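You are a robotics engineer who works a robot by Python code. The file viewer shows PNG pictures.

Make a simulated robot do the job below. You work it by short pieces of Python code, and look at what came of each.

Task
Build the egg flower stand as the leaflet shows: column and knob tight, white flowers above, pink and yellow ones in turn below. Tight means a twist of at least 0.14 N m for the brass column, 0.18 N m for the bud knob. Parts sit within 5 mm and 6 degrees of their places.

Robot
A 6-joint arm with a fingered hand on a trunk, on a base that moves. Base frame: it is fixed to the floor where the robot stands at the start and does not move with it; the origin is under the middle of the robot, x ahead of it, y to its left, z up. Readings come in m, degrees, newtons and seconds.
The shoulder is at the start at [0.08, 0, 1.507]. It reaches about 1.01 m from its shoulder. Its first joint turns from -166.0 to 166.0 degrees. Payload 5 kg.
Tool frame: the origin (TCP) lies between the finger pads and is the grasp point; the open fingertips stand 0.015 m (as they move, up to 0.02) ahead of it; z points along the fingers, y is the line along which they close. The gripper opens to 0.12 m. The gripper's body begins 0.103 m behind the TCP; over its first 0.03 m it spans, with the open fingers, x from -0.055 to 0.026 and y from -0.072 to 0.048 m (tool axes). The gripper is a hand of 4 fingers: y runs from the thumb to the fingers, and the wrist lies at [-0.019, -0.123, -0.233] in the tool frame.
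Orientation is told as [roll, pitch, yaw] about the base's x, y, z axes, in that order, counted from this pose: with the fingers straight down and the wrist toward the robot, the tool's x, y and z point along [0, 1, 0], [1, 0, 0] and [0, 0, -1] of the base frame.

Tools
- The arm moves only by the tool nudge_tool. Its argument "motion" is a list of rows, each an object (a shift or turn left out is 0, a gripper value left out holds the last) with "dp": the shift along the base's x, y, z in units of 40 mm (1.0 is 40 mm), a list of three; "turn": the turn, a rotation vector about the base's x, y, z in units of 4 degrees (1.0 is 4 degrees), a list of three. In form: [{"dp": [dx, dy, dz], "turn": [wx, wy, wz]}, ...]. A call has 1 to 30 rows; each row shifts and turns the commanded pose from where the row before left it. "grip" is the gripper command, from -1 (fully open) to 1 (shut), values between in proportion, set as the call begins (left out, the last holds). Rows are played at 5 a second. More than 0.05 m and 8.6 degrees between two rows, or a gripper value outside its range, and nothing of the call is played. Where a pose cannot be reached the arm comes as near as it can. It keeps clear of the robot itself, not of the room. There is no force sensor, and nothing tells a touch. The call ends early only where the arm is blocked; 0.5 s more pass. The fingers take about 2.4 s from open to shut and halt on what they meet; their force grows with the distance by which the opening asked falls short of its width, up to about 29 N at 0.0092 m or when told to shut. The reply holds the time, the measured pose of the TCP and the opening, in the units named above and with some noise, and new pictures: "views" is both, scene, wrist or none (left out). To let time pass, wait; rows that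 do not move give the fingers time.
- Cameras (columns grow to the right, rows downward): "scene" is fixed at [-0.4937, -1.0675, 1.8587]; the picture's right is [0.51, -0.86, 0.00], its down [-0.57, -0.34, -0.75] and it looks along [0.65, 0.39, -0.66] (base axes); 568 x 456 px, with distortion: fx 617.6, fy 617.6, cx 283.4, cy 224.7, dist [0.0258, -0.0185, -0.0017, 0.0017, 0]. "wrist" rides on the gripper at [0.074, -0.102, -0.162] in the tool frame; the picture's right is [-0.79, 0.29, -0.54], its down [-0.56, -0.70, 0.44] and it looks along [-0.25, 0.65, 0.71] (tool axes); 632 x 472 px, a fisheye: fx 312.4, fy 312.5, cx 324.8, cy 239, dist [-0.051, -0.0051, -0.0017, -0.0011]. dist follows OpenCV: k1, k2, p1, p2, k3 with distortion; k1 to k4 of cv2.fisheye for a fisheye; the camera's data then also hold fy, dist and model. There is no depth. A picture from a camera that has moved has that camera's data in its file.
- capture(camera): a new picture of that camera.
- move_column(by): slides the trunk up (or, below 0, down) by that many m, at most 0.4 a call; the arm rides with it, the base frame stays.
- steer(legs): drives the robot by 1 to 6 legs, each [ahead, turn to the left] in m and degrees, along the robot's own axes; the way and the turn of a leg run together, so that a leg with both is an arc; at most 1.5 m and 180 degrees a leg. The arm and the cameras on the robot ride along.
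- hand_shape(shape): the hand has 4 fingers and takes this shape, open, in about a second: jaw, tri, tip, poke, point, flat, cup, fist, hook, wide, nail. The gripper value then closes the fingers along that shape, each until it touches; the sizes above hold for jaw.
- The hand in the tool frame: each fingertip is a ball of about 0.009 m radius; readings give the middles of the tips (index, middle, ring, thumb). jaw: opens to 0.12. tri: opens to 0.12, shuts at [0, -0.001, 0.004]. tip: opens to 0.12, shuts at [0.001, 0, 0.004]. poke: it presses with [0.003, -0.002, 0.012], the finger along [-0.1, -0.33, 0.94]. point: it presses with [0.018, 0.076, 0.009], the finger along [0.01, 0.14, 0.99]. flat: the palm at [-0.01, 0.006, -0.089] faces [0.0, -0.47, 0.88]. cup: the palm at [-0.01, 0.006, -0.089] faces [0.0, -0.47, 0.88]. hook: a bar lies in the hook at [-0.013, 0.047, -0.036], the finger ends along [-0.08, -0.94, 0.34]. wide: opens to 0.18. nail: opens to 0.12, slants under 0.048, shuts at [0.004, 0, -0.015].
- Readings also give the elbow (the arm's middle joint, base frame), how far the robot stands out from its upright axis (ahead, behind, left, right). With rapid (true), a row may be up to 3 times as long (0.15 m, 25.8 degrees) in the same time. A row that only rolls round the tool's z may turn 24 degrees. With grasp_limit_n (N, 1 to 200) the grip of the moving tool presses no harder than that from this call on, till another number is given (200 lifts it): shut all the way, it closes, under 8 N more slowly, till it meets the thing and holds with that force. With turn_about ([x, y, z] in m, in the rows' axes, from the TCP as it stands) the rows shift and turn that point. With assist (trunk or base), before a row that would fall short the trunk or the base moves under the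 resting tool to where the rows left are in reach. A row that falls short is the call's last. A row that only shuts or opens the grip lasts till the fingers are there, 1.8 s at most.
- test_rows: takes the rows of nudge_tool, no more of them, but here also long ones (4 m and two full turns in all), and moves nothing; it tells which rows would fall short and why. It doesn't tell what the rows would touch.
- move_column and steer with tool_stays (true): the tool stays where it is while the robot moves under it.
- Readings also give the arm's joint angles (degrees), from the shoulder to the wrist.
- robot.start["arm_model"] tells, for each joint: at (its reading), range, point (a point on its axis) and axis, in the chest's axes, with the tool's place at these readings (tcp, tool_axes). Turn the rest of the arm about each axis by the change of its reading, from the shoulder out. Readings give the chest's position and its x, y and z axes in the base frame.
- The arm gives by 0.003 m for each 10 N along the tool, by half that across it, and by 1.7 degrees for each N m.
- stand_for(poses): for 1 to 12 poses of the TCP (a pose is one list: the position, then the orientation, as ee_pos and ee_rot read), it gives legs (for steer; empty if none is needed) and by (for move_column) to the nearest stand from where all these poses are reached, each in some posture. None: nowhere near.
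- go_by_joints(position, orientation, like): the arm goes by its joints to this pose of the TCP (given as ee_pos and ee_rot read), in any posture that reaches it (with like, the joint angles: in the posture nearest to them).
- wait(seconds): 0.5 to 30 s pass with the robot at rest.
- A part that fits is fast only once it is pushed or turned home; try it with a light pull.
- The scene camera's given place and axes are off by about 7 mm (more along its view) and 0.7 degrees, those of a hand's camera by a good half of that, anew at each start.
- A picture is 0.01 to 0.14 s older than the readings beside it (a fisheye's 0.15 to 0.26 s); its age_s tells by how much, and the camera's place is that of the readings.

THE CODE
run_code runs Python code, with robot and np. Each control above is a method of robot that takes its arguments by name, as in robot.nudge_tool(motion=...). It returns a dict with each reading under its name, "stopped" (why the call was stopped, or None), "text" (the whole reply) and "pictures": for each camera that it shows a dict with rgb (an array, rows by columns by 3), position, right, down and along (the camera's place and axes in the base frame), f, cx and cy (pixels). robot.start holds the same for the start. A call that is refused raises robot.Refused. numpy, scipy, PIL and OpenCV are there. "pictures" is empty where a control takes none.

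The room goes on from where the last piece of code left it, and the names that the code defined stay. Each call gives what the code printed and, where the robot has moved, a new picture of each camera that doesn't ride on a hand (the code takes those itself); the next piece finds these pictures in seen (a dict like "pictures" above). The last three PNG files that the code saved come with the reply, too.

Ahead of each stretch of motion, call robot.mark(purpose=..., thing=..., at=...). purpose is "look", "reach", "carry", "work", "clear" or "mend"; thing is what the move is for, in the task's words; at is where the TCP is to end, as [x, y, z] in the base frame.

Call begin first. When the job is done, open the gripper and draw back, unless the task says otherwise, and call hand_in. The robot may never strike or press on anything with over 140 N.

Request:
begin()

```text
The code runs in /workdir/runs/start0.
t: 0.0
ee_pos: [-0.0818, -0.5111, 0.9773]
ee_rot: [0.1, 0.0, 0.0]
gripper_width: 0.1199
shape: jaw
fingertips: [[0.008, 0.0685, 0.0031], [-0.014, 0.0689, 0.0042], [-0.0362, 0.0691, -0.0002], [-0.0001, -0.0688, 0.0022]]
joint angles: [118.3, 34.0, 0.0, 65.9, 35.7, -114.7, -107.3]
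elbow: [-0.0465, -0.2281, 1.1887]
trunk travel left (down, up): [-0.786, 0.054]
robot x, y, heading: [-0.0027, -0.0017, -0.0]
stands out: [0.296, 0.296, 0.338, 0.581]
chest position: [0.0001, -0.0003, 1.5063]
chest axes: [[1.0, 0.0, 0.0], [0.0, 1.0, 0.0002], [0.0, -0.0002, 1.0]]
at 0 s; pictures: scene
```

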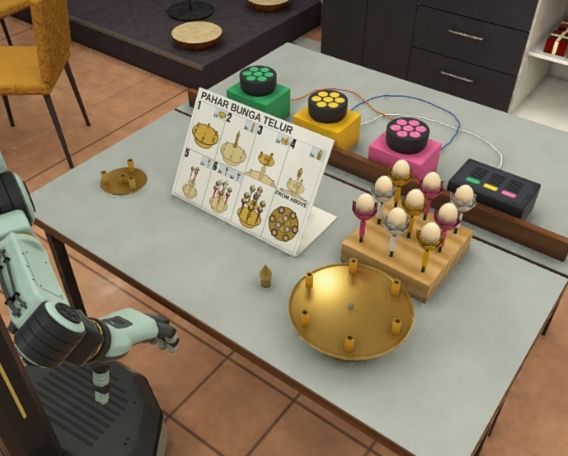

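```python
import cv2, json
from PIL import Image
for k,v in robot.start.items():
    if k not in('pictures','text'): print(k,v)
p=robot.start['pictures']
for c in p: print(c,{k:v for k,v in p[c].items() if k!='rgb'})
s=robot.capture(camera='scene')
print(s.keys())
im=s['pictures']['scene']['rgb']
Image.fromarray(im).resize((568*3,456*3),Image.LANCZOS).save('s0.png')
w=robot.capture(camera='wrist')
print({k:v for k,v in w['pictures']['wrist'].items() if k!='rgb'})
Image.fromarray(w['pictures']['wrist']['rgb']).resize((632*2,472*2),Image.LANCZOS).save('w0.png')
Image.fromarray(im[75:265,160:350]).resize((1330,1330),Image.LANCZOS).save('leaf.png')
```

```text
stopped None
t 0.0
ee_pos [-0.0818, -0.5111, 0.9773]
ee_rot [0.1, 0.0, 0.0]
gripper_width 0.1199
shape jaw
fingertips [[0.008, 0.0685, 0.0031], [-0.014, 0.0689, 0.0042], [-0.0362, 0.0691, -0.0002], [-0.0001, -0.0688, 0.0022]]
joint angles [118.3, 34.0, 0.0, 65.9, 35.7, -114.7, -107.3]
elbow [-0.0465, -0.2281, 1.1887]
trunk travel left (down, up) [-0.786, 0.054]
robot x, y, heading [-0.0027, -0.0017, -0.0]
stands out [0.296, 0.296, 0.338, 0.581]
chest position [0.0001, -0.0003, 1.5063]
chest axes [[1.0, 0.0, 0.0], [0.0, 1.0, 0.0002], [0.0, -0.0002, 1.0]]
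arm_model {'at': [118.28, 33.96, 0.0, 65.91, 35.68, -114.69, -107.27], 'range': [[-164.0, 164.0], [-66.0, 124.0], [0.0, 0.0], [2.0, 147.0], [-164.0, 164.0], [-115.0, 115.0], [-172.0, 172.0]], 'point': [[0.08, 0.0003, 0.1051], [0.08, 0.0003, 0.0001], [0.0477, -0.0598, -0.1012], [-0.043, -0.2283, -0.3159], [-0.0969, -0.3286, -0.3354], [-0.2047, -0.5291, -0.2957], [-0.1626, -0.5291, -0.3516]], 'axis': [[0.0, -0.0002, -1.0], [-0.8806, 0.4738, -0.0001], [0.0, 0.0, 0.0], [-0.8806, 0.4738, -0.0001], [-0.4668, -0.8676, 0.1716], [-0.7627, 0.2967, -0.5747], [0.6017, -0.0002, -0.7987]], 'slides': [False, False, False, False, False, False, False], 'tcp': [-0.0818, -0.5097, -0.5287], 'tool_axes': [[0.0, 1.0, -0.0003], [1.0, 0.0, -0.0001], [-0.0001, -0.0003, -1.0]]}
scene {'position': array([-0.4937, -1.0675,  1.8587]), 'right': array([ 0.5118, -0.8591,  0.    ]), 'down': array([-0.5656, -0.3369, -0.7527]), 'along': array([ 0.6467,  0.3852, -0.6583]), 'f': 617.6, 'cx': 283.4, 'cy': 224.7, 'fy': 617.6, 'dist': array([ 0.0258, -0.0185, -0.0017,  0.0017,  0.    ]), 'model': 'radial', 'age_s': 0.037}
wrist {'position': array([-0.183 , -0.4361,  1.1387]), 'right': array([ 0.2877, -0.7896,  0.542 ]), 'down': array([-0.7007, -0.5593, -0.4429]), 'along': array([ 0.6529, -0.2524, -0.7142]), 'f': 312.4, 'cx': 324.8, 'cy': 239.0, 'fy': 312.5, 'dist': array([-0.051 , -0.0051, -0.0017, -0.0011]), 'model': 'fisheye', 'age_s': 0.228}
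dict_keys(['stopped', 'text', 'taken', 'pictures'])
{'position': array([-0.183 , -0.4361,  1.1387]), 'right': array([ 0.2877, -0.7896,  0.542 ]), 'down': array([-0.7007, -0.5593, -0.4429]), 'along': array([ 0.6529, -0.2524, -0.7142]), 'f': 312.4, 'cx': 324.8, 'cy': 239.0, 'fy': 312.5, 'dist': array([-0.051 , -0.0051, -0.0017, -0.0011]), 'model': 'fisheye', 'age_s': 0.228}
at 0 s; pictures: s0.png, w0.png, leaf.png
```

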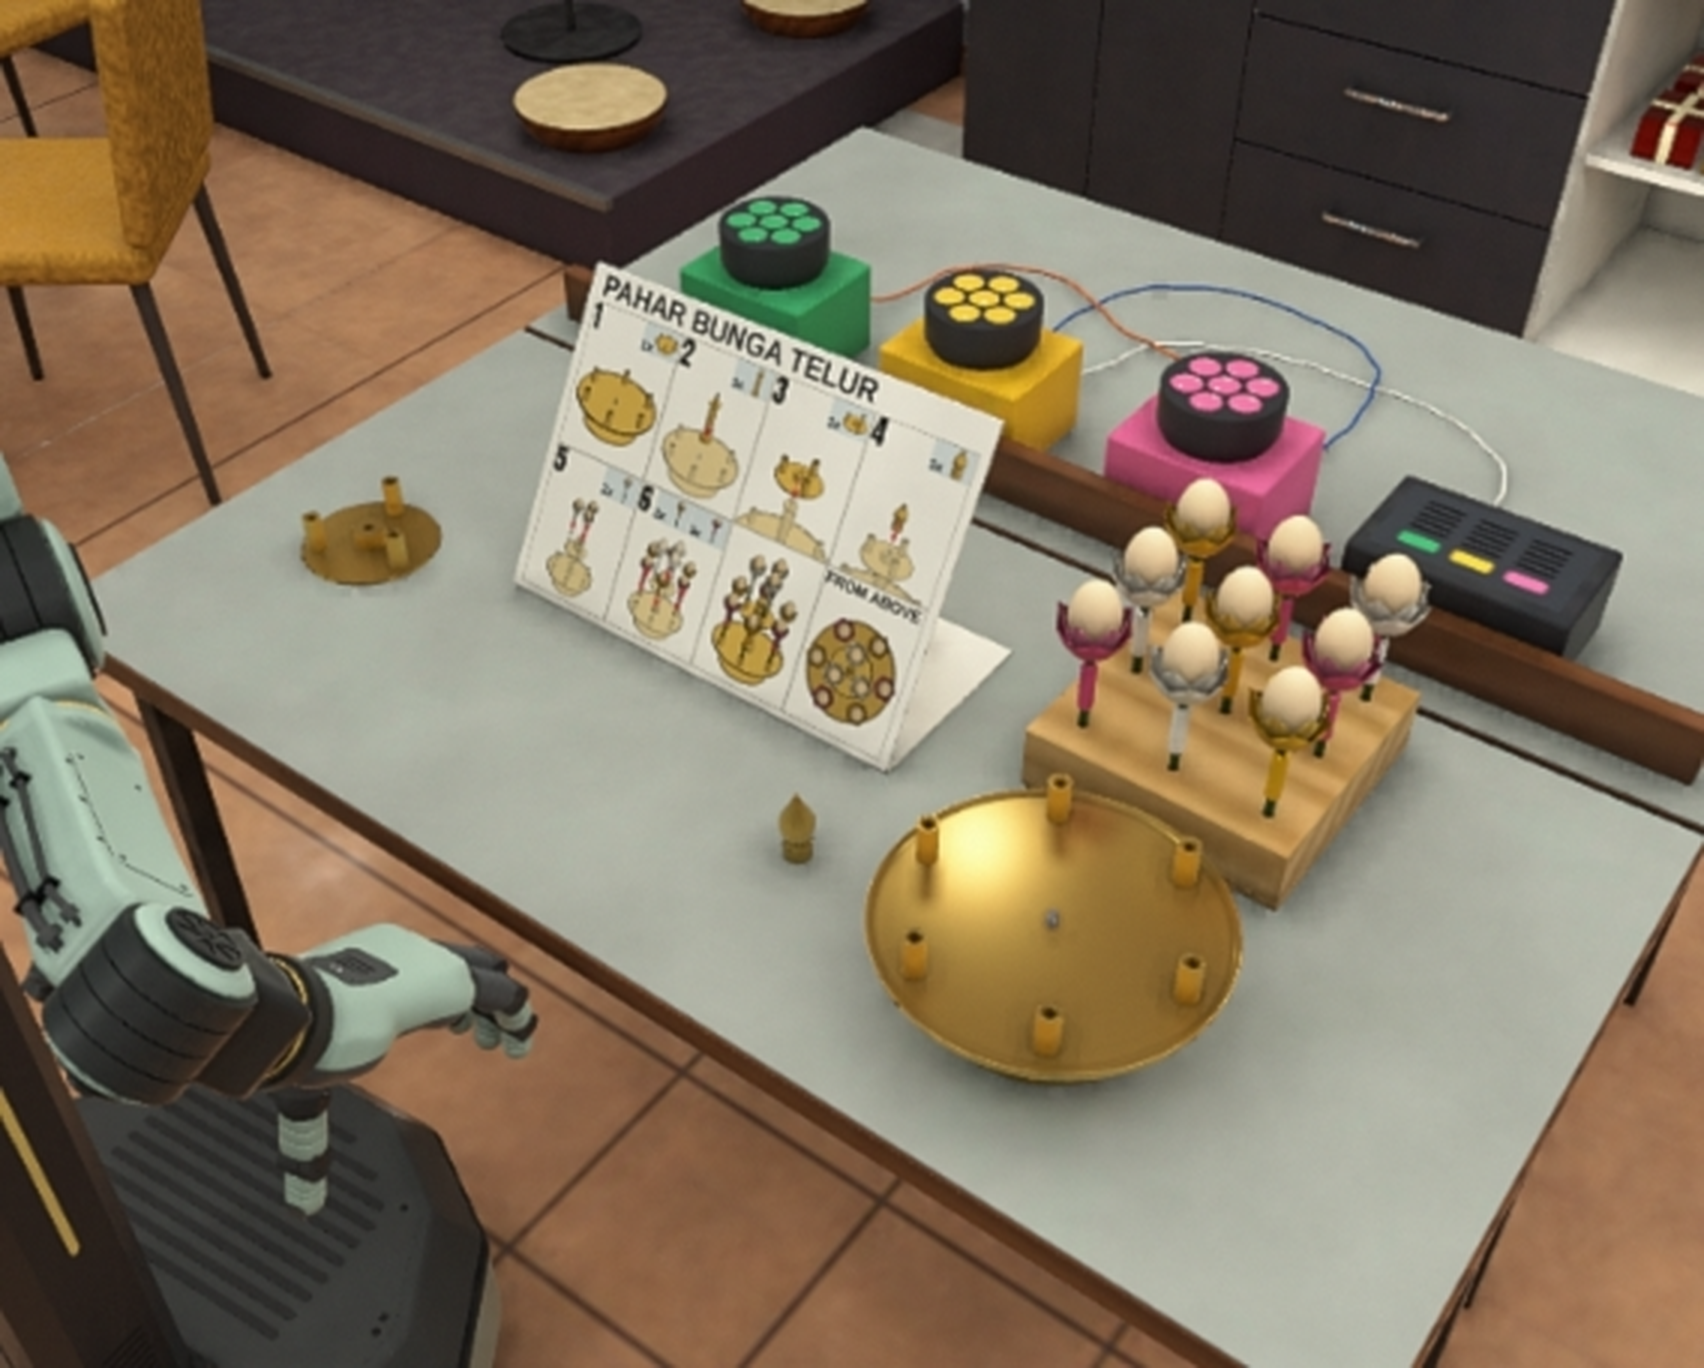

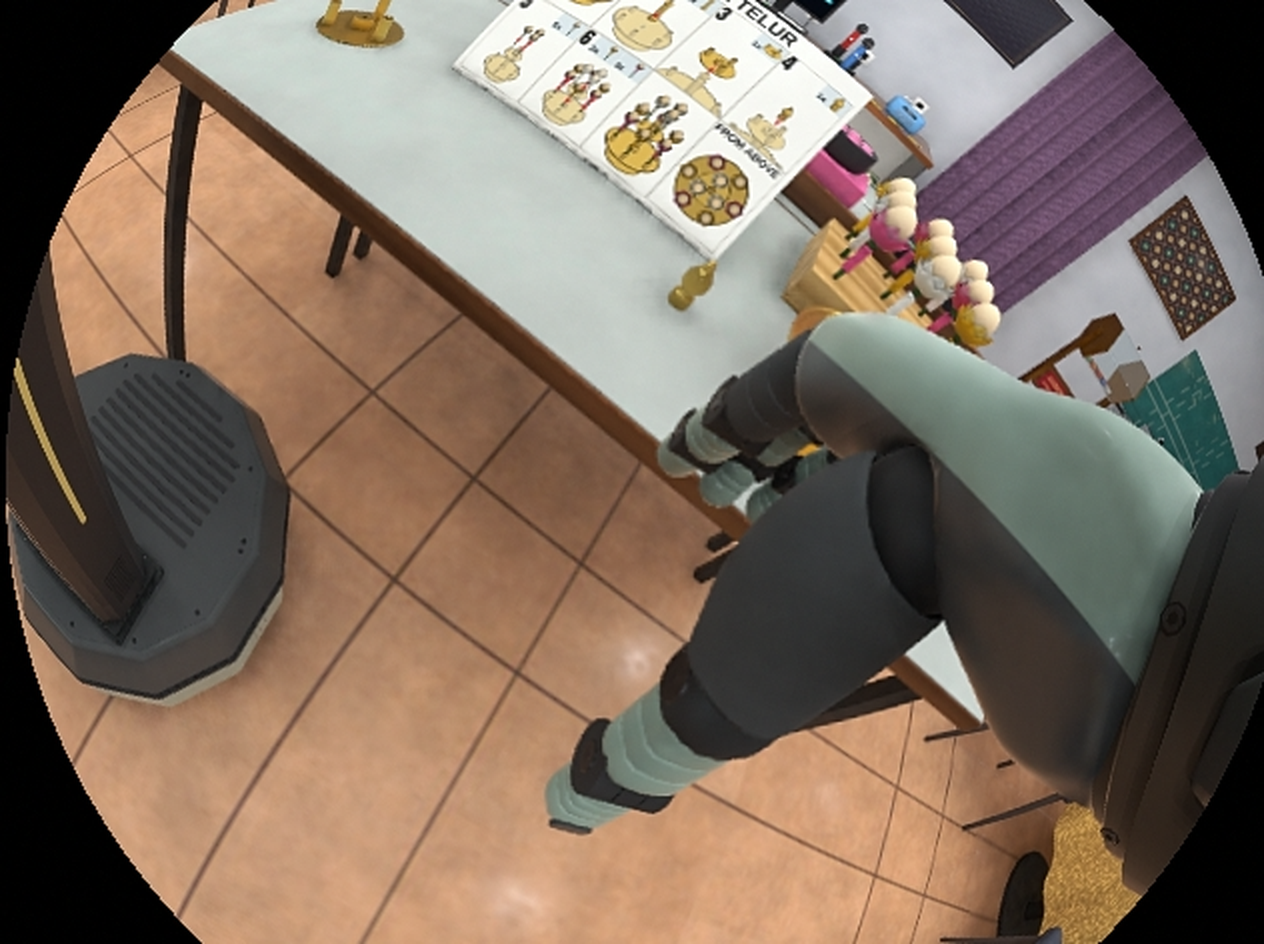

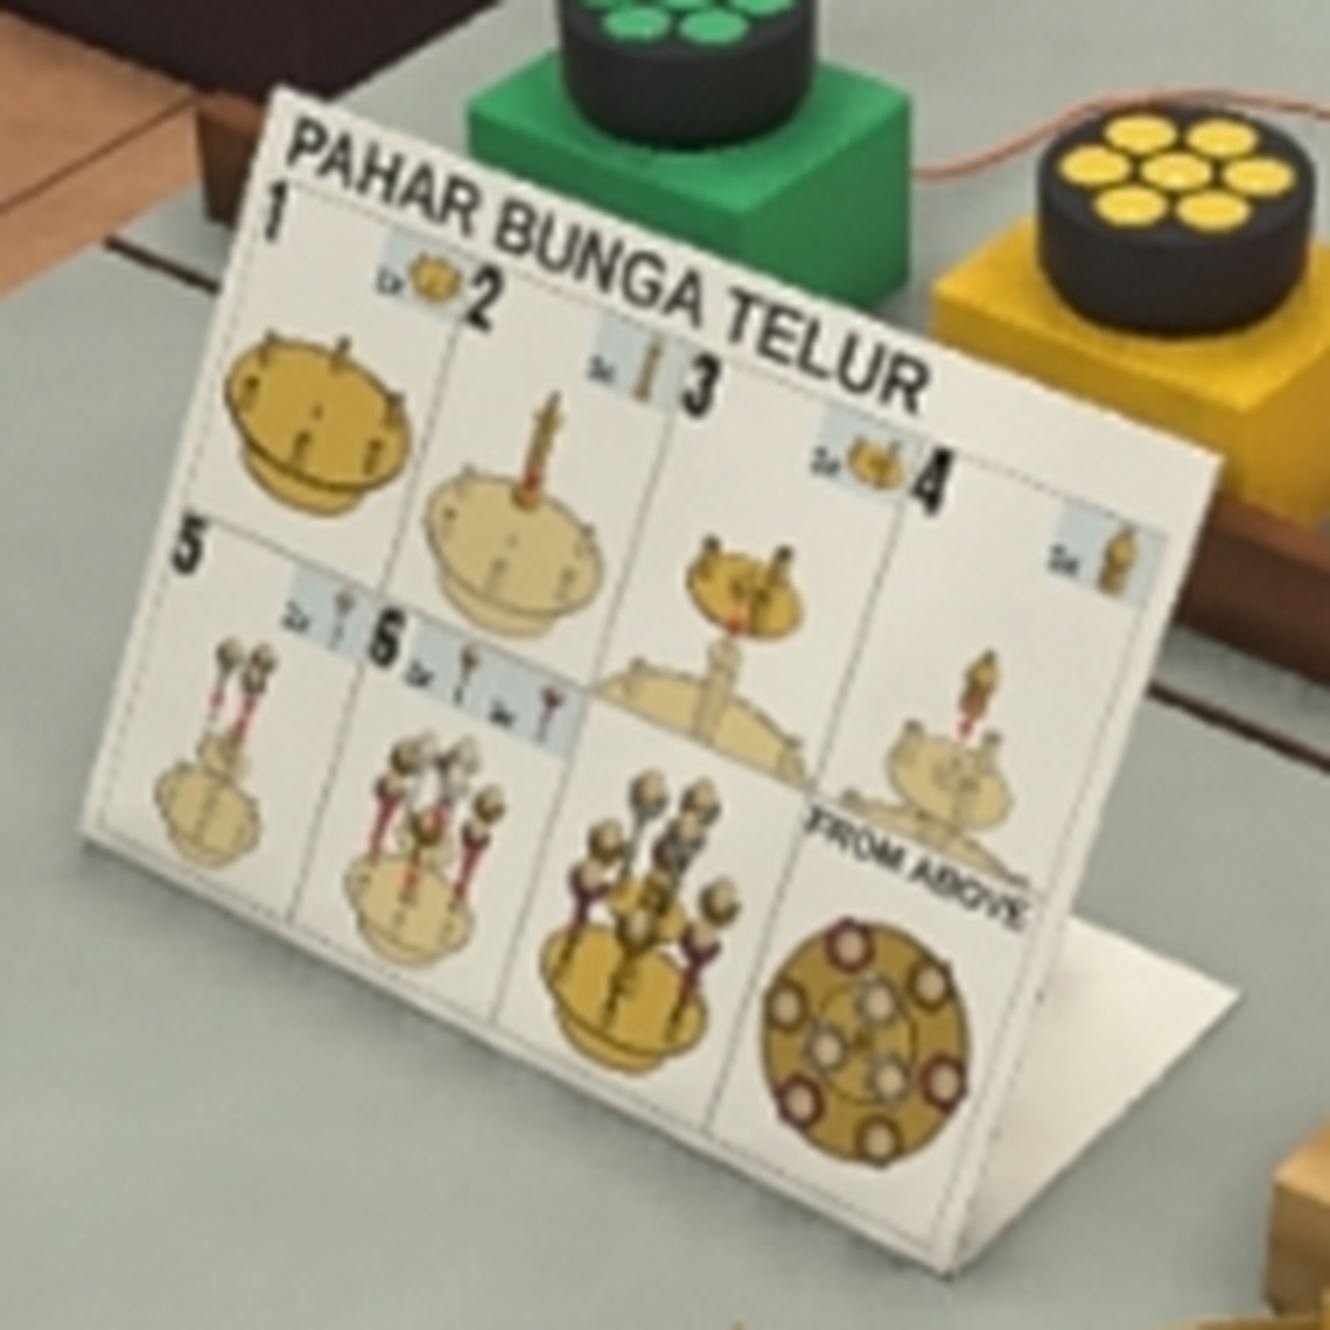

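```python
def cap(cam,n=4):
    ims=[];
    for i in range(n):
        r=robot.capture(camera=cam)['pictures'][cam]; ims.append(r['rgb'].astype(np.float32))
    r=dict(r); r['rgb']=np.clip(np.mean(ims,0),0,255).astype(np.uint8); r['f32']=np.mean(ims,0)
    return r
def Kmat(c): return np.array([[c['f'],0,c['cx']],[0,c.get('fy',c['f']),c['cy']],[0,0,1.]])
def Rc(c): return np.stack([c['right'],c['down'],c['along']],1)
def ray(c,uv):
    uv=np.array(uv,float).reshape(-1,1,2)
    if c['model']=='fisheye':
        x=(uv[:,0,0]-c['cx'])/c['f']; y=(uv[:,0,1]-c['cy'])/c['fy']; td=np.hypot(x,y)+1e-12; t=td.copy(); k=c['dist']
        for i in range(20):
            f=t*(1+k[0]*t**2+k[1]*t**4+k[2]*t**6+k[3]*t**8)-td
            t-=f/(1+3*k[0]*t**2+5*k[1]*t**4+7*k[2]*t**6+9*k[3]*t**8)
        d=np.stack([np.sin(t)*x/td,np.sin(t)*y/td,np.cos(t)],1)
    else:
        n=cv2.undistortPoints(uv,Kmat(c),np.array(c['dist'])).reshape(-1,2)
        d=np.c_[n,np.ones(len(n))]
    d=d@Rc(c).T; d/=np.linalg.norm(d,axis=1,keepdims=True)
    return d[0] if len(d)==1 else d
def proj(c,P):
    P=np.array(P,float).reshape(-1,3); q=(P-c['position'])@Rc(c)
    if c['model']=='fisheye':
        r=np.hypot(q[:,0],q[:,1])+1e-12; t=np.arctan2(r,q[:,2]); k=c['dist']
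        td=t*(1+k[0]*t**2+k[1]*t**4+k[2]*t**6+k[3]*t**8)
        uv=np.stack([c['cx']+c['f']*td*q[:,0]/r,c['cy']+c['fy']*td*q[:,1]/r],1)
    else:
        uv=cv2.projectPoints(q,np.zeros(3),np.zeros(3),Kmat(c),np.array(c['dist']))[0].reshape(-1,2)
    return uv[0] if len(uv)==1 else uv
def onz(c,uv,z):
    d=ray(c,uv); 
    if d.ndim==1: return c['position']+d*(z-c['position'][2])/d[2]
    return c['position']+d*((z-c['position'][2])/d[:,2])[:,None]
def tri(obs):
    A=np.zeros((3,3));b=np.zeros(3)
    for c,uv in obs:
        d=ray(c,uv); M=np.eye(3)-np.outer(d,d); A+=M; b+=M@c['position']
    P=np.linalg.solve(A,b)
    return P,[np.round(proj(c,P)-np.array(uv),1) for c,uv in obs]
def crop(c,x0,y0,x1,y1,s,name,grid=10,pts=None,gam=1.0):
    im=c['rgb'][y0:y1,x0:x1]
    if gam!=1.0: im=(255*(im/255.)**gam).astype(np.uint8)
    im=cv2.resize(im,None,fx=s,fy=s,interpolation=cv2.INTER_CUBIC).copy()
    if grid:
        for x in range((x0//grid+1)*grid,x1,grid):
            X=int((x-x0+.5)*s); cv2.line(im,(X,0),(X,8),(255,0,0),1); cv2.putText(im,str(x),(X-12,20),0,0.4,(255,0,0),1)
        for y in range((y0//grid+1)*grid,y1,grid):
            Y=int((y-y0+.5)*s); cv2.line(im,(0,Y),(8,Y),(255,0,0),1); cv2.putText(im,str(y),(10,Y+4),0,0.4,(255,0,0),1)
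    if pts is not None:
        for u,v in np.array(pts).reshape(-1,2):
            cv2.circle(im,(int((u-x0+.5)*s),int((v-y0+.5)*s)),1,(0,0,255),-1)
    if name: Image.fromarray(im).save(name)
    return im
S0=cap('scene',10); W0=cap('wrist',10)
np.set_printoptions(precision=4,suppress=True,linewidth=150)
def f3(u,v): return ((u+.5)/3-.5,(v+.5)/3-.5)
def f2(u,v): return ((u+.5)/2-.5,(v+.5)/2-.5)
for n,a,b in [('leafBL',(515,582),(453,67)),('leafBR',(888,768),(714,260)),('leafTR',(1003,422),(873,99)),('knobtip',(797,794),(716,262)),('tier',(371,543),(360,28))]:
    print(n,tri([(S0,f3(*a)),(W0,f2(*b))]))
crop(W0,60,0,520,200,3,'a.png',20)
crop(S0,230,140,500,380,5,'b.png',20)
crop(S0,0,100,240,300,5,'c.png',20)
```

```text
leafBL (array([ 0.5042, -0.109 ,  0.7967]), [array([-0.6, -0.7]), array([0.4, 0.8])])
leafBR (array([ 0.469 , -0.5286,  0.7956]), [array([-0.3, -1. ]), array([-0. ,  1.1])])
leafTR (array([ 0.6118, -0.5455,  1.0576]), [array([-0.3, -0.6]), array([0.1, 0.6])])
knobtip (array([ 0.3523, -0.5146,  0.8569]), [array([-0.2, -0.8]), array([-0. ,  0.9])])
tier (array([0.4806, 0.0462, 0.7965]), [array([-0.9, -0.6]), array([0.6, 0.7])])
at 0 s; pictures: a.png, b.png, c.png
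```

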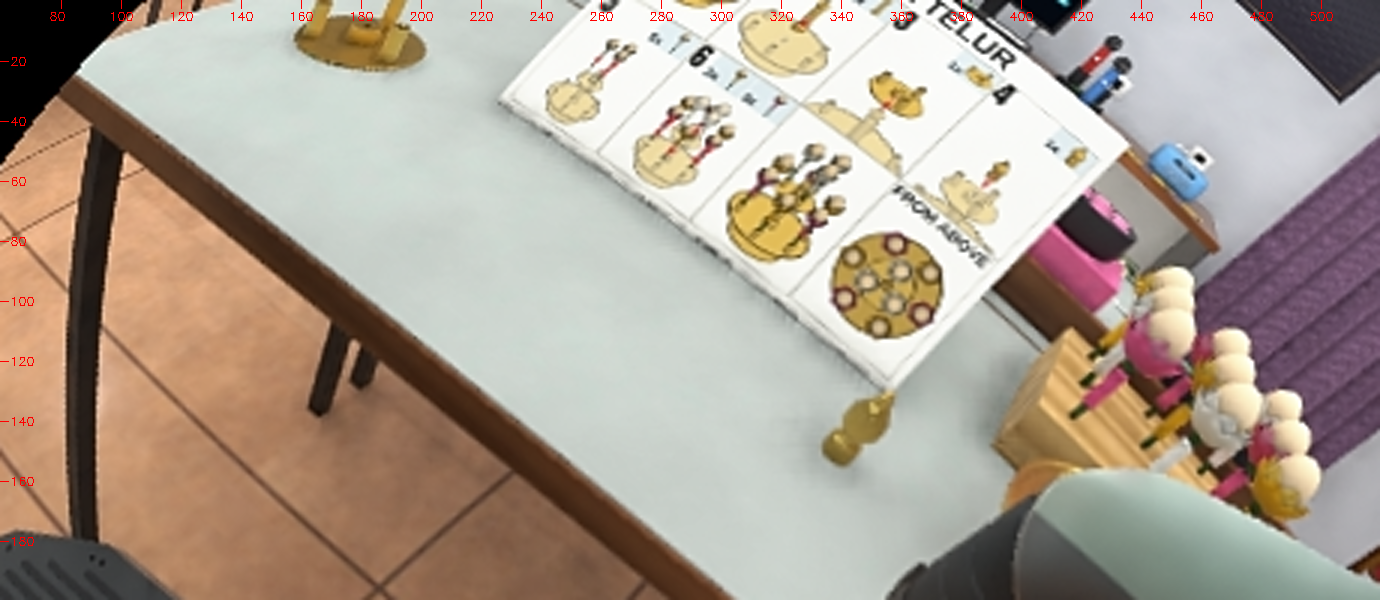

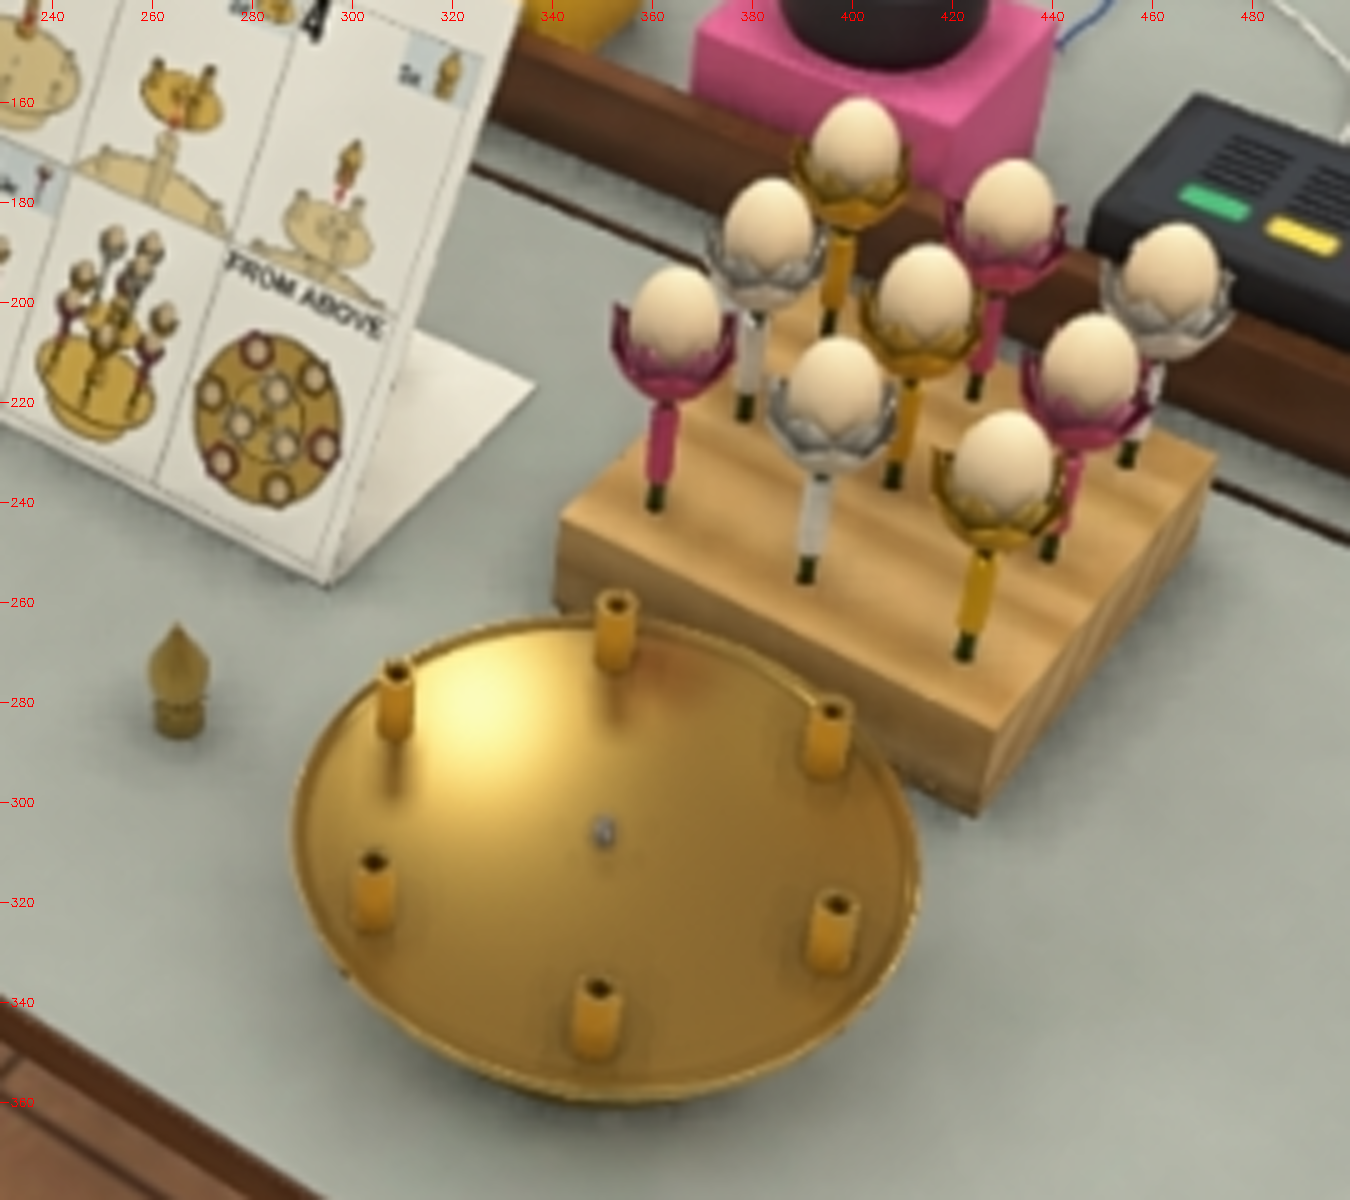

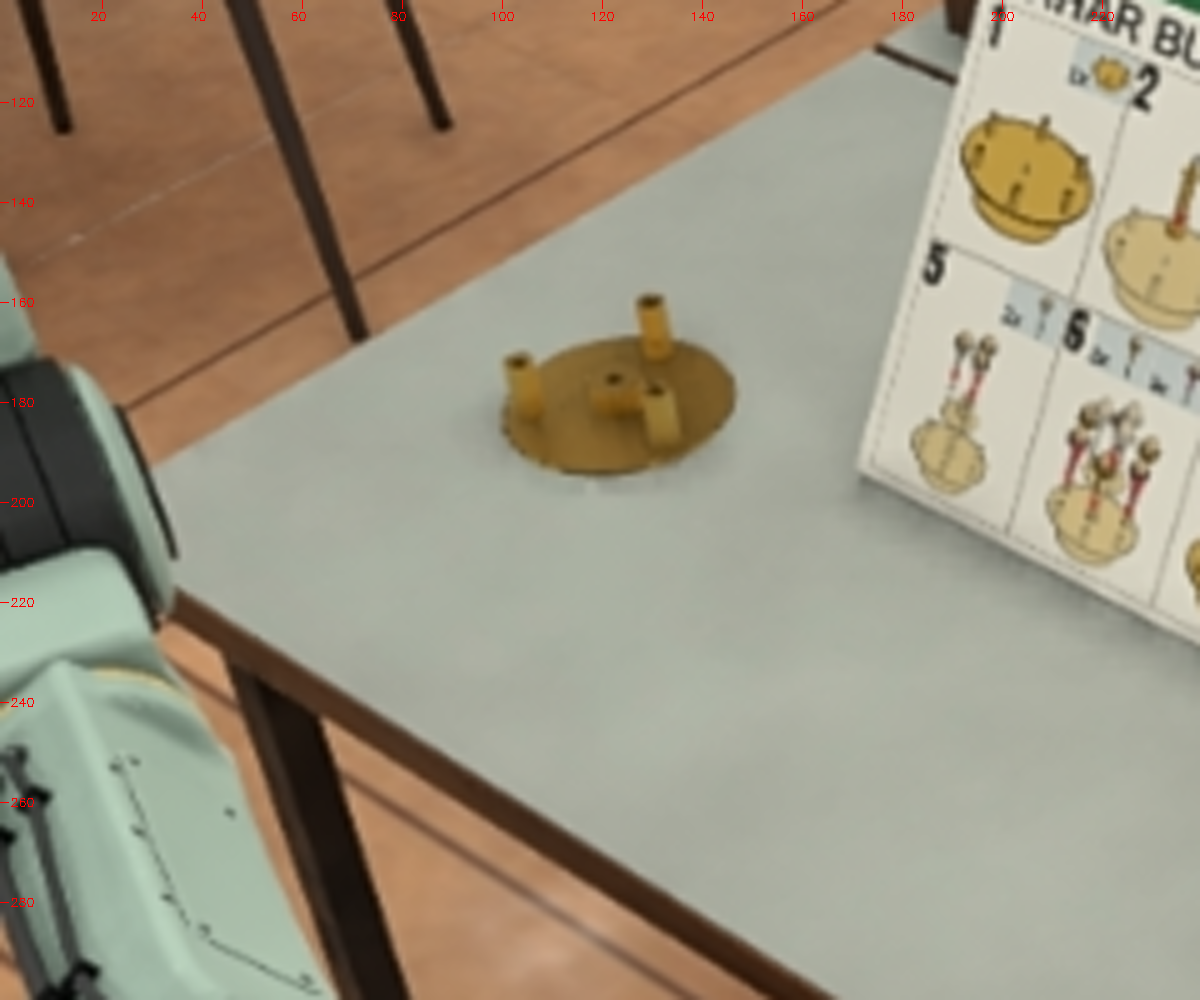

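```python
ZT=0.793
def topview(c,z,x0,x1,y0,y1,res,name=None):
    xs=np.arange(x1,x0,-res); ys=np.arange(y1,y0,-res)
    X,Y=np.meshgrid(xs,ys,indexing='ij')
    uv=proj(c,np.stack([X.ravel(),Y.ravel(),np.full(X.size,z)],1)).astype(np.float32)
    im=cv2.remap(c['rgb'],uv[:,0].reshape(X.shape),uv[:,1].reshape(X.shape),cv2.INTER_CUBIC)
    step=0.1 if (x1-x0)>0.5 else (0.02 if (x1-x0)>0.1 else 0.01)
    for x in np.arange(np.ceil(x0/step)*step,x1,step):
        r=int((x1-x)/res); cv2.line(im,(0,r),(10,r),(255,0,0),1); cv2.putText(im,'%.2f'%x,(12,r+4),0,0.4,(255,0,0),1)
    for y in np.arange(np.ceil(y0/step)*step,y1,step):
        r=int((y1-y)/res); cv2.line(im,(r,0),(r,10),(255,0,0),1); cv2.putText(im,'%.2f'%y,(r-18,22),0,0.4,(255,0,0),1)
    if name: Image.fromarray(im).save(name)
    return im
topview(S0,ZT,0,1.4,-1.3,0.4,0.0013,'a.png')
topview(W0,ZT,0,1.4,-1.3,0.4,0.0013,'b.png')
def f5(u,v,x0=230,y0=140): return ((u+.5)/5-.5+x0,(v+.5)/5-.5+y0)
def fw(u,v): return ((u+.5)/3-.5+60,(v+.5)/3-.5)
for n,a,b in [('egg pinkFL',(676,315),(1172,332)),('white FM',(836,385),(1238,405)),('yel FR',(1005,462),(1297,478)),('stem pink',(655,510),(1075,415)),('rack TL',(562,517),(1063,328))]:
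    print(n,tri([(S0,f5(*a)),(W0,fw(*b))]))
for z in (0.85,0.87,0.89): print(z,onz(S0,f5(603,830),z))
```

```text
egg pinkFL (array([ 0.5395, -0.6661,  0.9733]), [array([-0.4, -1.3]), array([-0. ,  1.2])])
white FM (array([ 0.5318, -0.7478,  0.9726]), [array([-0.4, -1.3]), array([-0.1,  1.2])])
yel FR (array([ 0.5227, -0.8301,  0.9713]), [array([-0.3, -1.3]), array([-0.1,  1.1])])
stem pink (array([ 0.5392, -0.6665,  0.8549]), [array([-0.5, -1.8]), array([-0.1,  1.7])])
rack TL (array([ 0.5006, -0.6189,  0.8965]), [array([ -6. , -13.7]), array([ 0.7, 14.4])])
0.85 [ 0.3432 -0.7366  0.85  ]
0.87 [ 0.3266 -0.7432  0.87  ]
0.89 [ 0.31   -0.7498  0.89  ]
at 0 s; pictures: a.png, b.png
```

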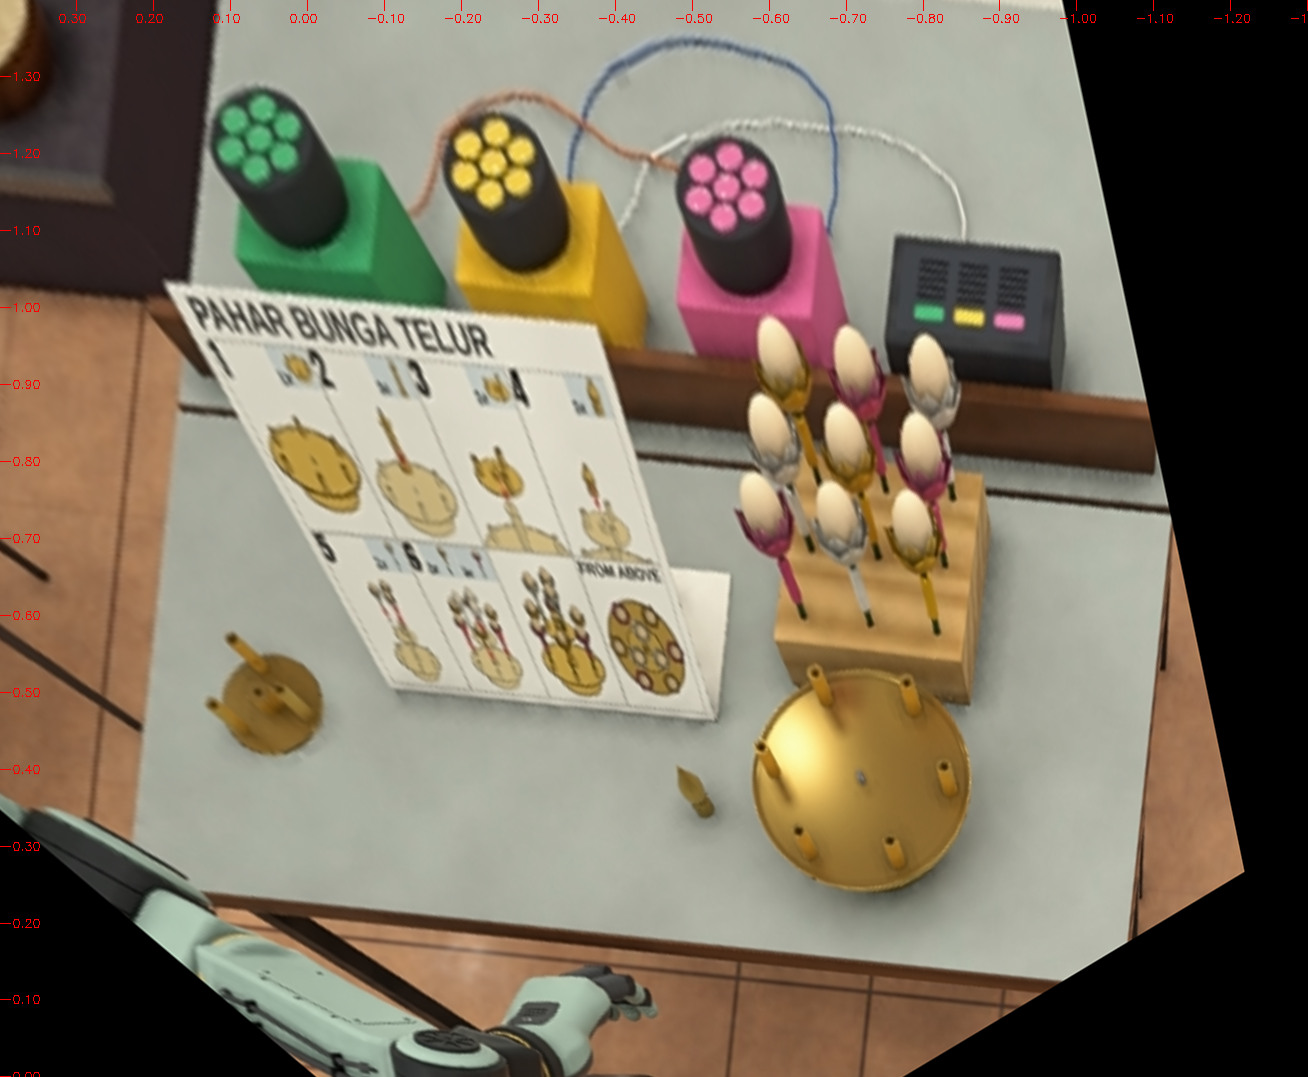

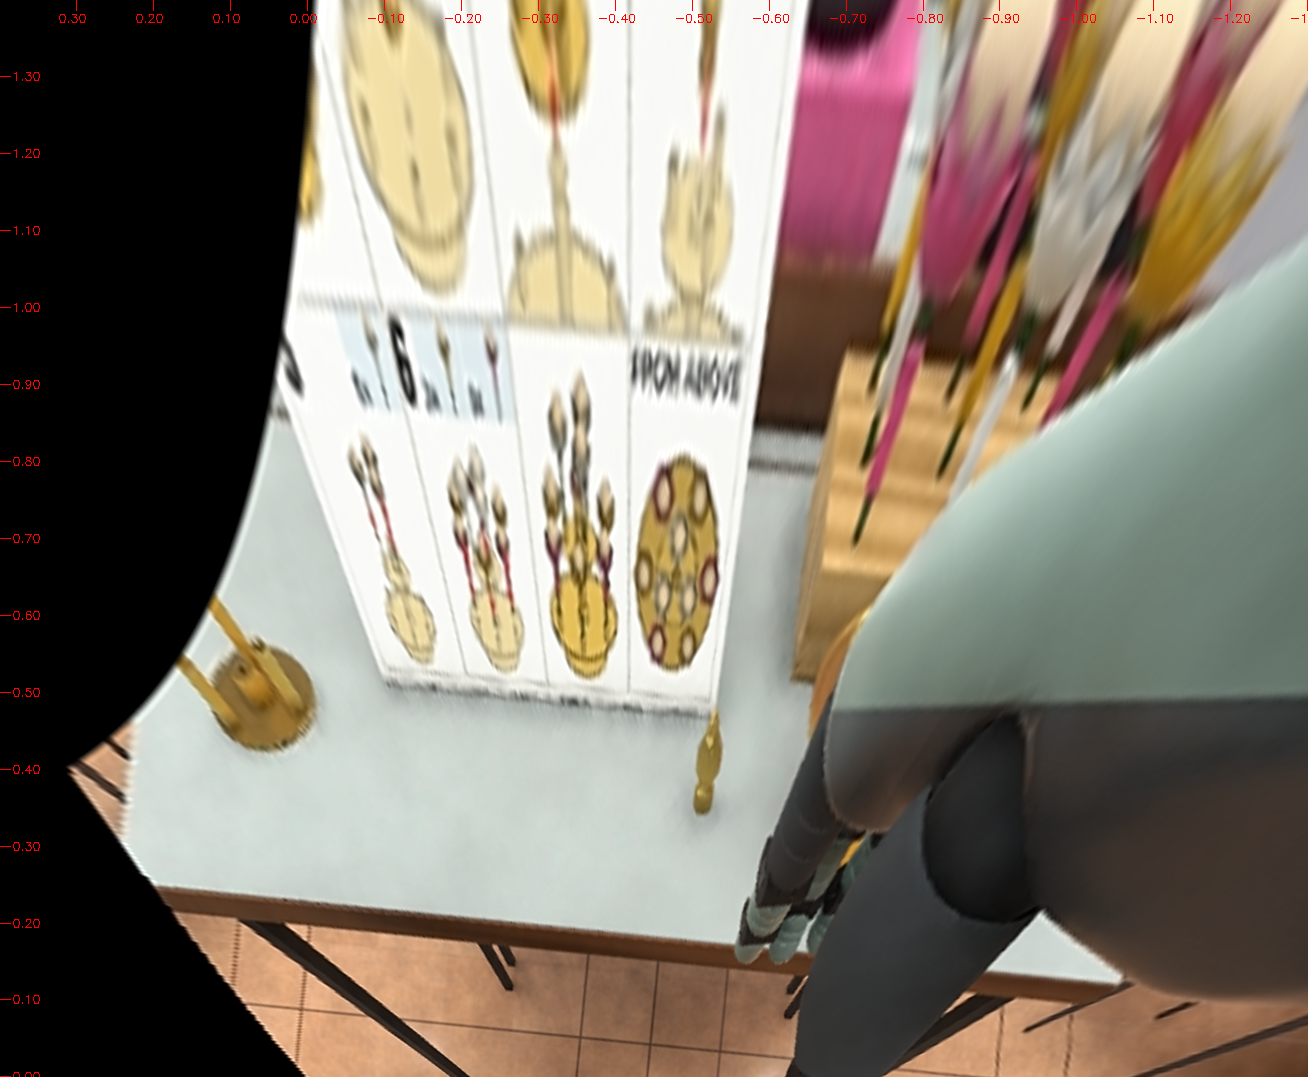

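```python
from scipy.spatial.transform import Rotation as Rot
from scipy.optimize import least_squares
BL=np.array([0.5042,-0.109,0.7967]);BR=np.array([0.469,-0.5286,0.7956]);TR=np.array([0.6118,-0.5455,1.0576])
def rect(c,O,ex,ey,u0,u1,v0,v1,res):
    us=np.arange(u0,u1,res); vs=np.arange(v1,v0,-res); V,U=np.meshgrid(vs,us,indexing='ij')
    uv=proj(c,O+U.ravel()[:,None]*ex+V.ravel()[:,None]*ey).astype(np.float32)
    return cv2.remap(c['rgb'],uv[:,0].reshape(U.shape),uv[:,1].reshape(U.shape),cv2.INTER_CUBIC)
ex=(BR-BL)/np.linalg.norm(BR-BL); ey=(TR-BR); ey-=ex*(ey@ex); ey/=np.linalg.norm(ey)
Image.fromarray(rect(S0,BL,ex,ey,-0.01,0.43,-0.01,0.31,0.0003)).save('a.png')
Image.fromarray(rect(W0,BL,ex,ey,-0.01,0.43,-0.01,0.31,0.0003)).save('b.png')
AM=robot.start['arm_model']
JA=np.array(AM['at']);JP=np.array(AM['point']);JX=np.array(AM['axis']);JR=np.array(AM['range'])
T0=np.array(AM['tool_axes']).T; P0=np.array(AM['tcp'])
RB=np.array([[0,1,0],[1,0,0],[0,0,-1.]]).T
def R_of(rpy): return Rot.from_euler('xyz',rpy,degrees=True).as_matrix()@RB
def rpy_of(R): return Rot.from_matrix(R@RB.T).as_euler('xyz',degrees=True)
def fk(q,all=False):
    R=np.eye(3);t=np.zeros(3);pts=[]
    for i in range(7):
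        pts.append(R@JP[i]+t)
        if i==2: continue
        a=JX[i]/np.linalg.norm(JX[i]); Ri=Rot.from_rotvec(a*np.radians(q[i]-JA[i])).as_matrix()
        t=R@(JP[i]-Ri@JP[i])+t; R=R@Ri
    if all: return R@P0+t,R@T0,np.array(pts)
    return R@P0+t,R@T0
print(fk([0,0,0,0,0,0,0],True))
print(fk([0,0,0,90,0,0,0],True))
print(fk([0,90,0,0,0,0,0],True))
```

```text
(array([ 0.0379,  0.0196, -1.007 ]), array([[ 0.0001,  0.7986, -0.6018],
       [ 1.    , -0.0002, -0.0002],
       [-0.0003, -0.6018, -0.7986]]), array([[ 0.08  ,  0.0003,  0.1051],
       [ 0.08  ,  0.0003,  0.0001],
       [ 0.08  ,  0.0003, -0.122 ],
       [ 0.1187,  0.0002, -0.407 ],
       [ 0.08  ,  0.0002, -0.5158],
       [ 0.08  ,  0.0002, -0.7469],
       [ 0.0799,  0.0002, -0.8169]]))
(array([ 0.7187,  0.0197, -0.4878]), array([[ 0.0001,  0.6018,  0.7986],
       [ 1.    ,  0.0001, -0.0002],
       [-0.0002,  0.7986, -0.6018]]), array([[ 0.08  ,  0.0003,  0.1051],
       [ 0.08  ,  0.0003,  0.0001],
       [ 0.08  ,  0.0003, -0.122 ],
       [ 0.1187,  0.0002, -0.407 ],
       [ 0.2275,  0.0002, -0.4458],
       [ 0.4586,  0.0003, -0.4458],
       [ 0.5286,  0.0003, -0.4458]]))
(array([ 1.0871,  0.0198, -0.042 ]), array([[ 0.0001,  0.6018,  0.7986],
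       [ 1.    ,  0.0001, -0.0002],
       [-0.0002,  0.7986, -0.6018]]), array([[0.08  , 0.0003, 0.1051],
       [0.08  , 0.0003, 0.0001],
       [0.2021, 0.0003, 0.0001],
       [0.4871, 0.0002, 0.0388],
       [0.5959, 0.0003, 0.0001],
       [0.827 , 0.0004, 0.0001],
       [0.897 , 0.0003, 0.0001]]))
at 0 s; pictures: a.png, b.png
```

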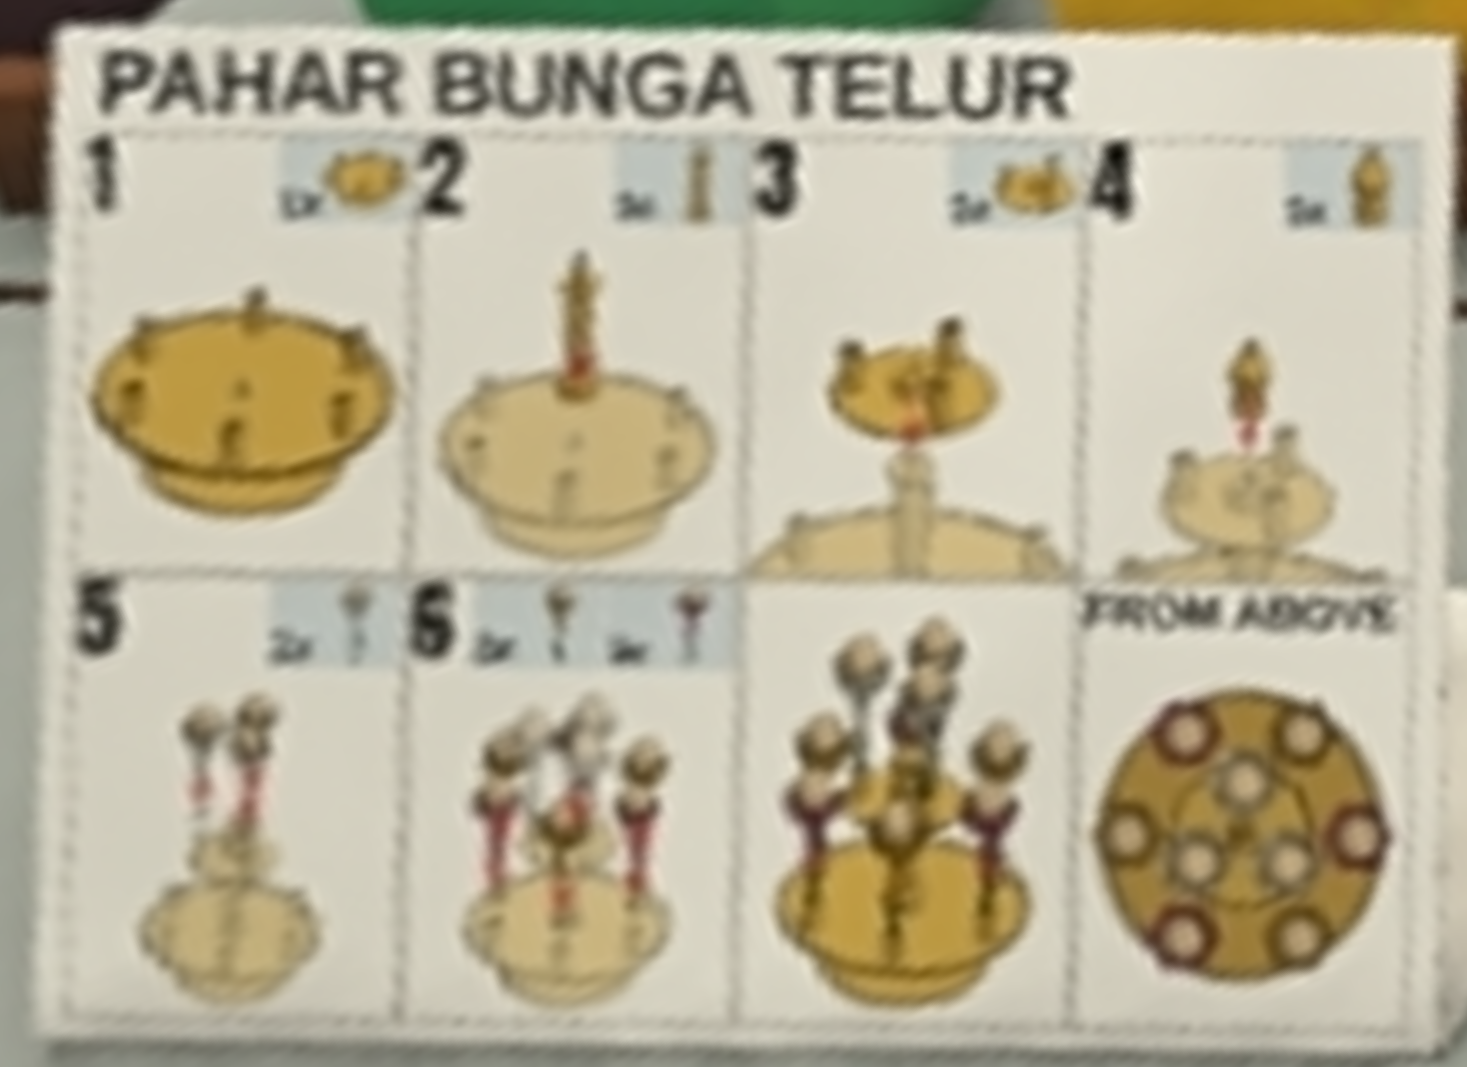

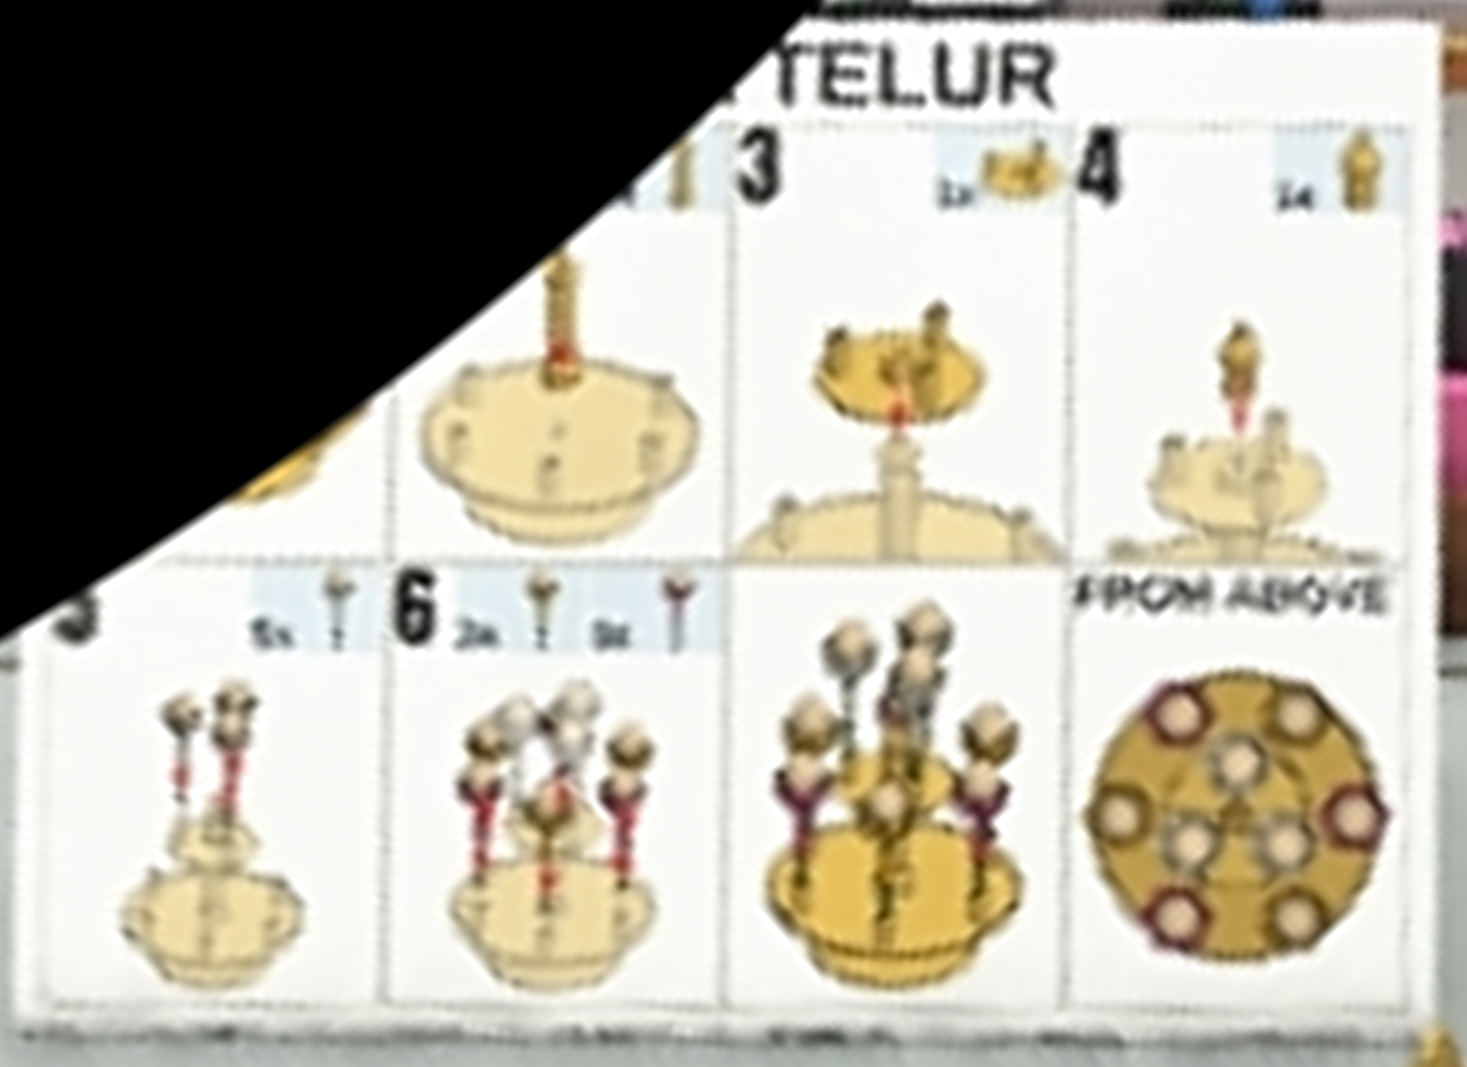

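```python
topview(W0,0.0,-0.8,0.9,-1.3,0.7,0.002,'a.png')
topview(W0,0.25,-0.5,0.6,-0.6,0.6,0.001,'b.png')
print('leg top',tri([(S0,f5(270,660,0,100)),(W0,f2(190,90))]))
for uv in [(190,90),(178,230),(177,355)]:
    d=ray(W0,f2(*uv)); print(uv,[W0['position']+d*(x-W0['position'][0])/d[0] for x in (0.28,0.32,0.36)])
for uv in [(270,660),(360,990)]:
    d=ray(S0,f5(*uv,0,100)); print(uv,[S0['position']+d*(x-S0['position'][0])/d[0] for x in (0.28,0.32,0.36)])
WC=np.array([-0.019,-0.123,-0.233])
IDX=[0,1,3,4,5,6]
def ik(p,R,q0):
    q0=np.array(q0,float)
    def f(x):
        q=q0.copy(); q[IDX]=x; P,Q=fk(q)
        return np.r_[(P-p)*3,Rot.from_matrix(Q@R.T).as_rotvec()]
    r=least_squares(f,q0[IDX],x_scale=50,max_nfev=40); q=q0.copy(); q[IDX]=r.x
    return q,np.linalg.norm(r.fun)
print(T0.T@(JP[5]-P0))
```

```text
leg top (array([0.2402, 0.0951, 0.7637]), [array([-4.7, -0.5]), array([3.8, 1.1])])
(190, 90) [array([0.28  , 0.165 , 0.7251]), array([0.32  , 0.2169, 0.6893]), array([0.36  , 0.2688, 0.6536])]
(178, 230) [array([0.28  , 0.1519, 0.4807]), array([0.32  , 0.2027, 0.4239]), array([0.36  , 0.2535, 0.367 ])]
(177, 355) [array([0.28  , 0.1601, 0.1636]), array([0.32  , 0.2116, 0.0794]), array([ 0.36  ,  0.2631, -0.0049])]
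(270, 660) [array([0.28  , 0.1369, 0.7123]), array([0.32  , 0.1992, 0.653 ]), array([0.36  , 0.2614, 0.5938])]
(360, 990) [array([0.28  , 0.1561, 0.4297]), array([0.32  , 0.2194, 0.3558]), array([0.36  , 0.2826, 0.2819])]
[-0.0195 -0.1229 -0.233 ]
at 0 s; pictures: a.png, b.png
```

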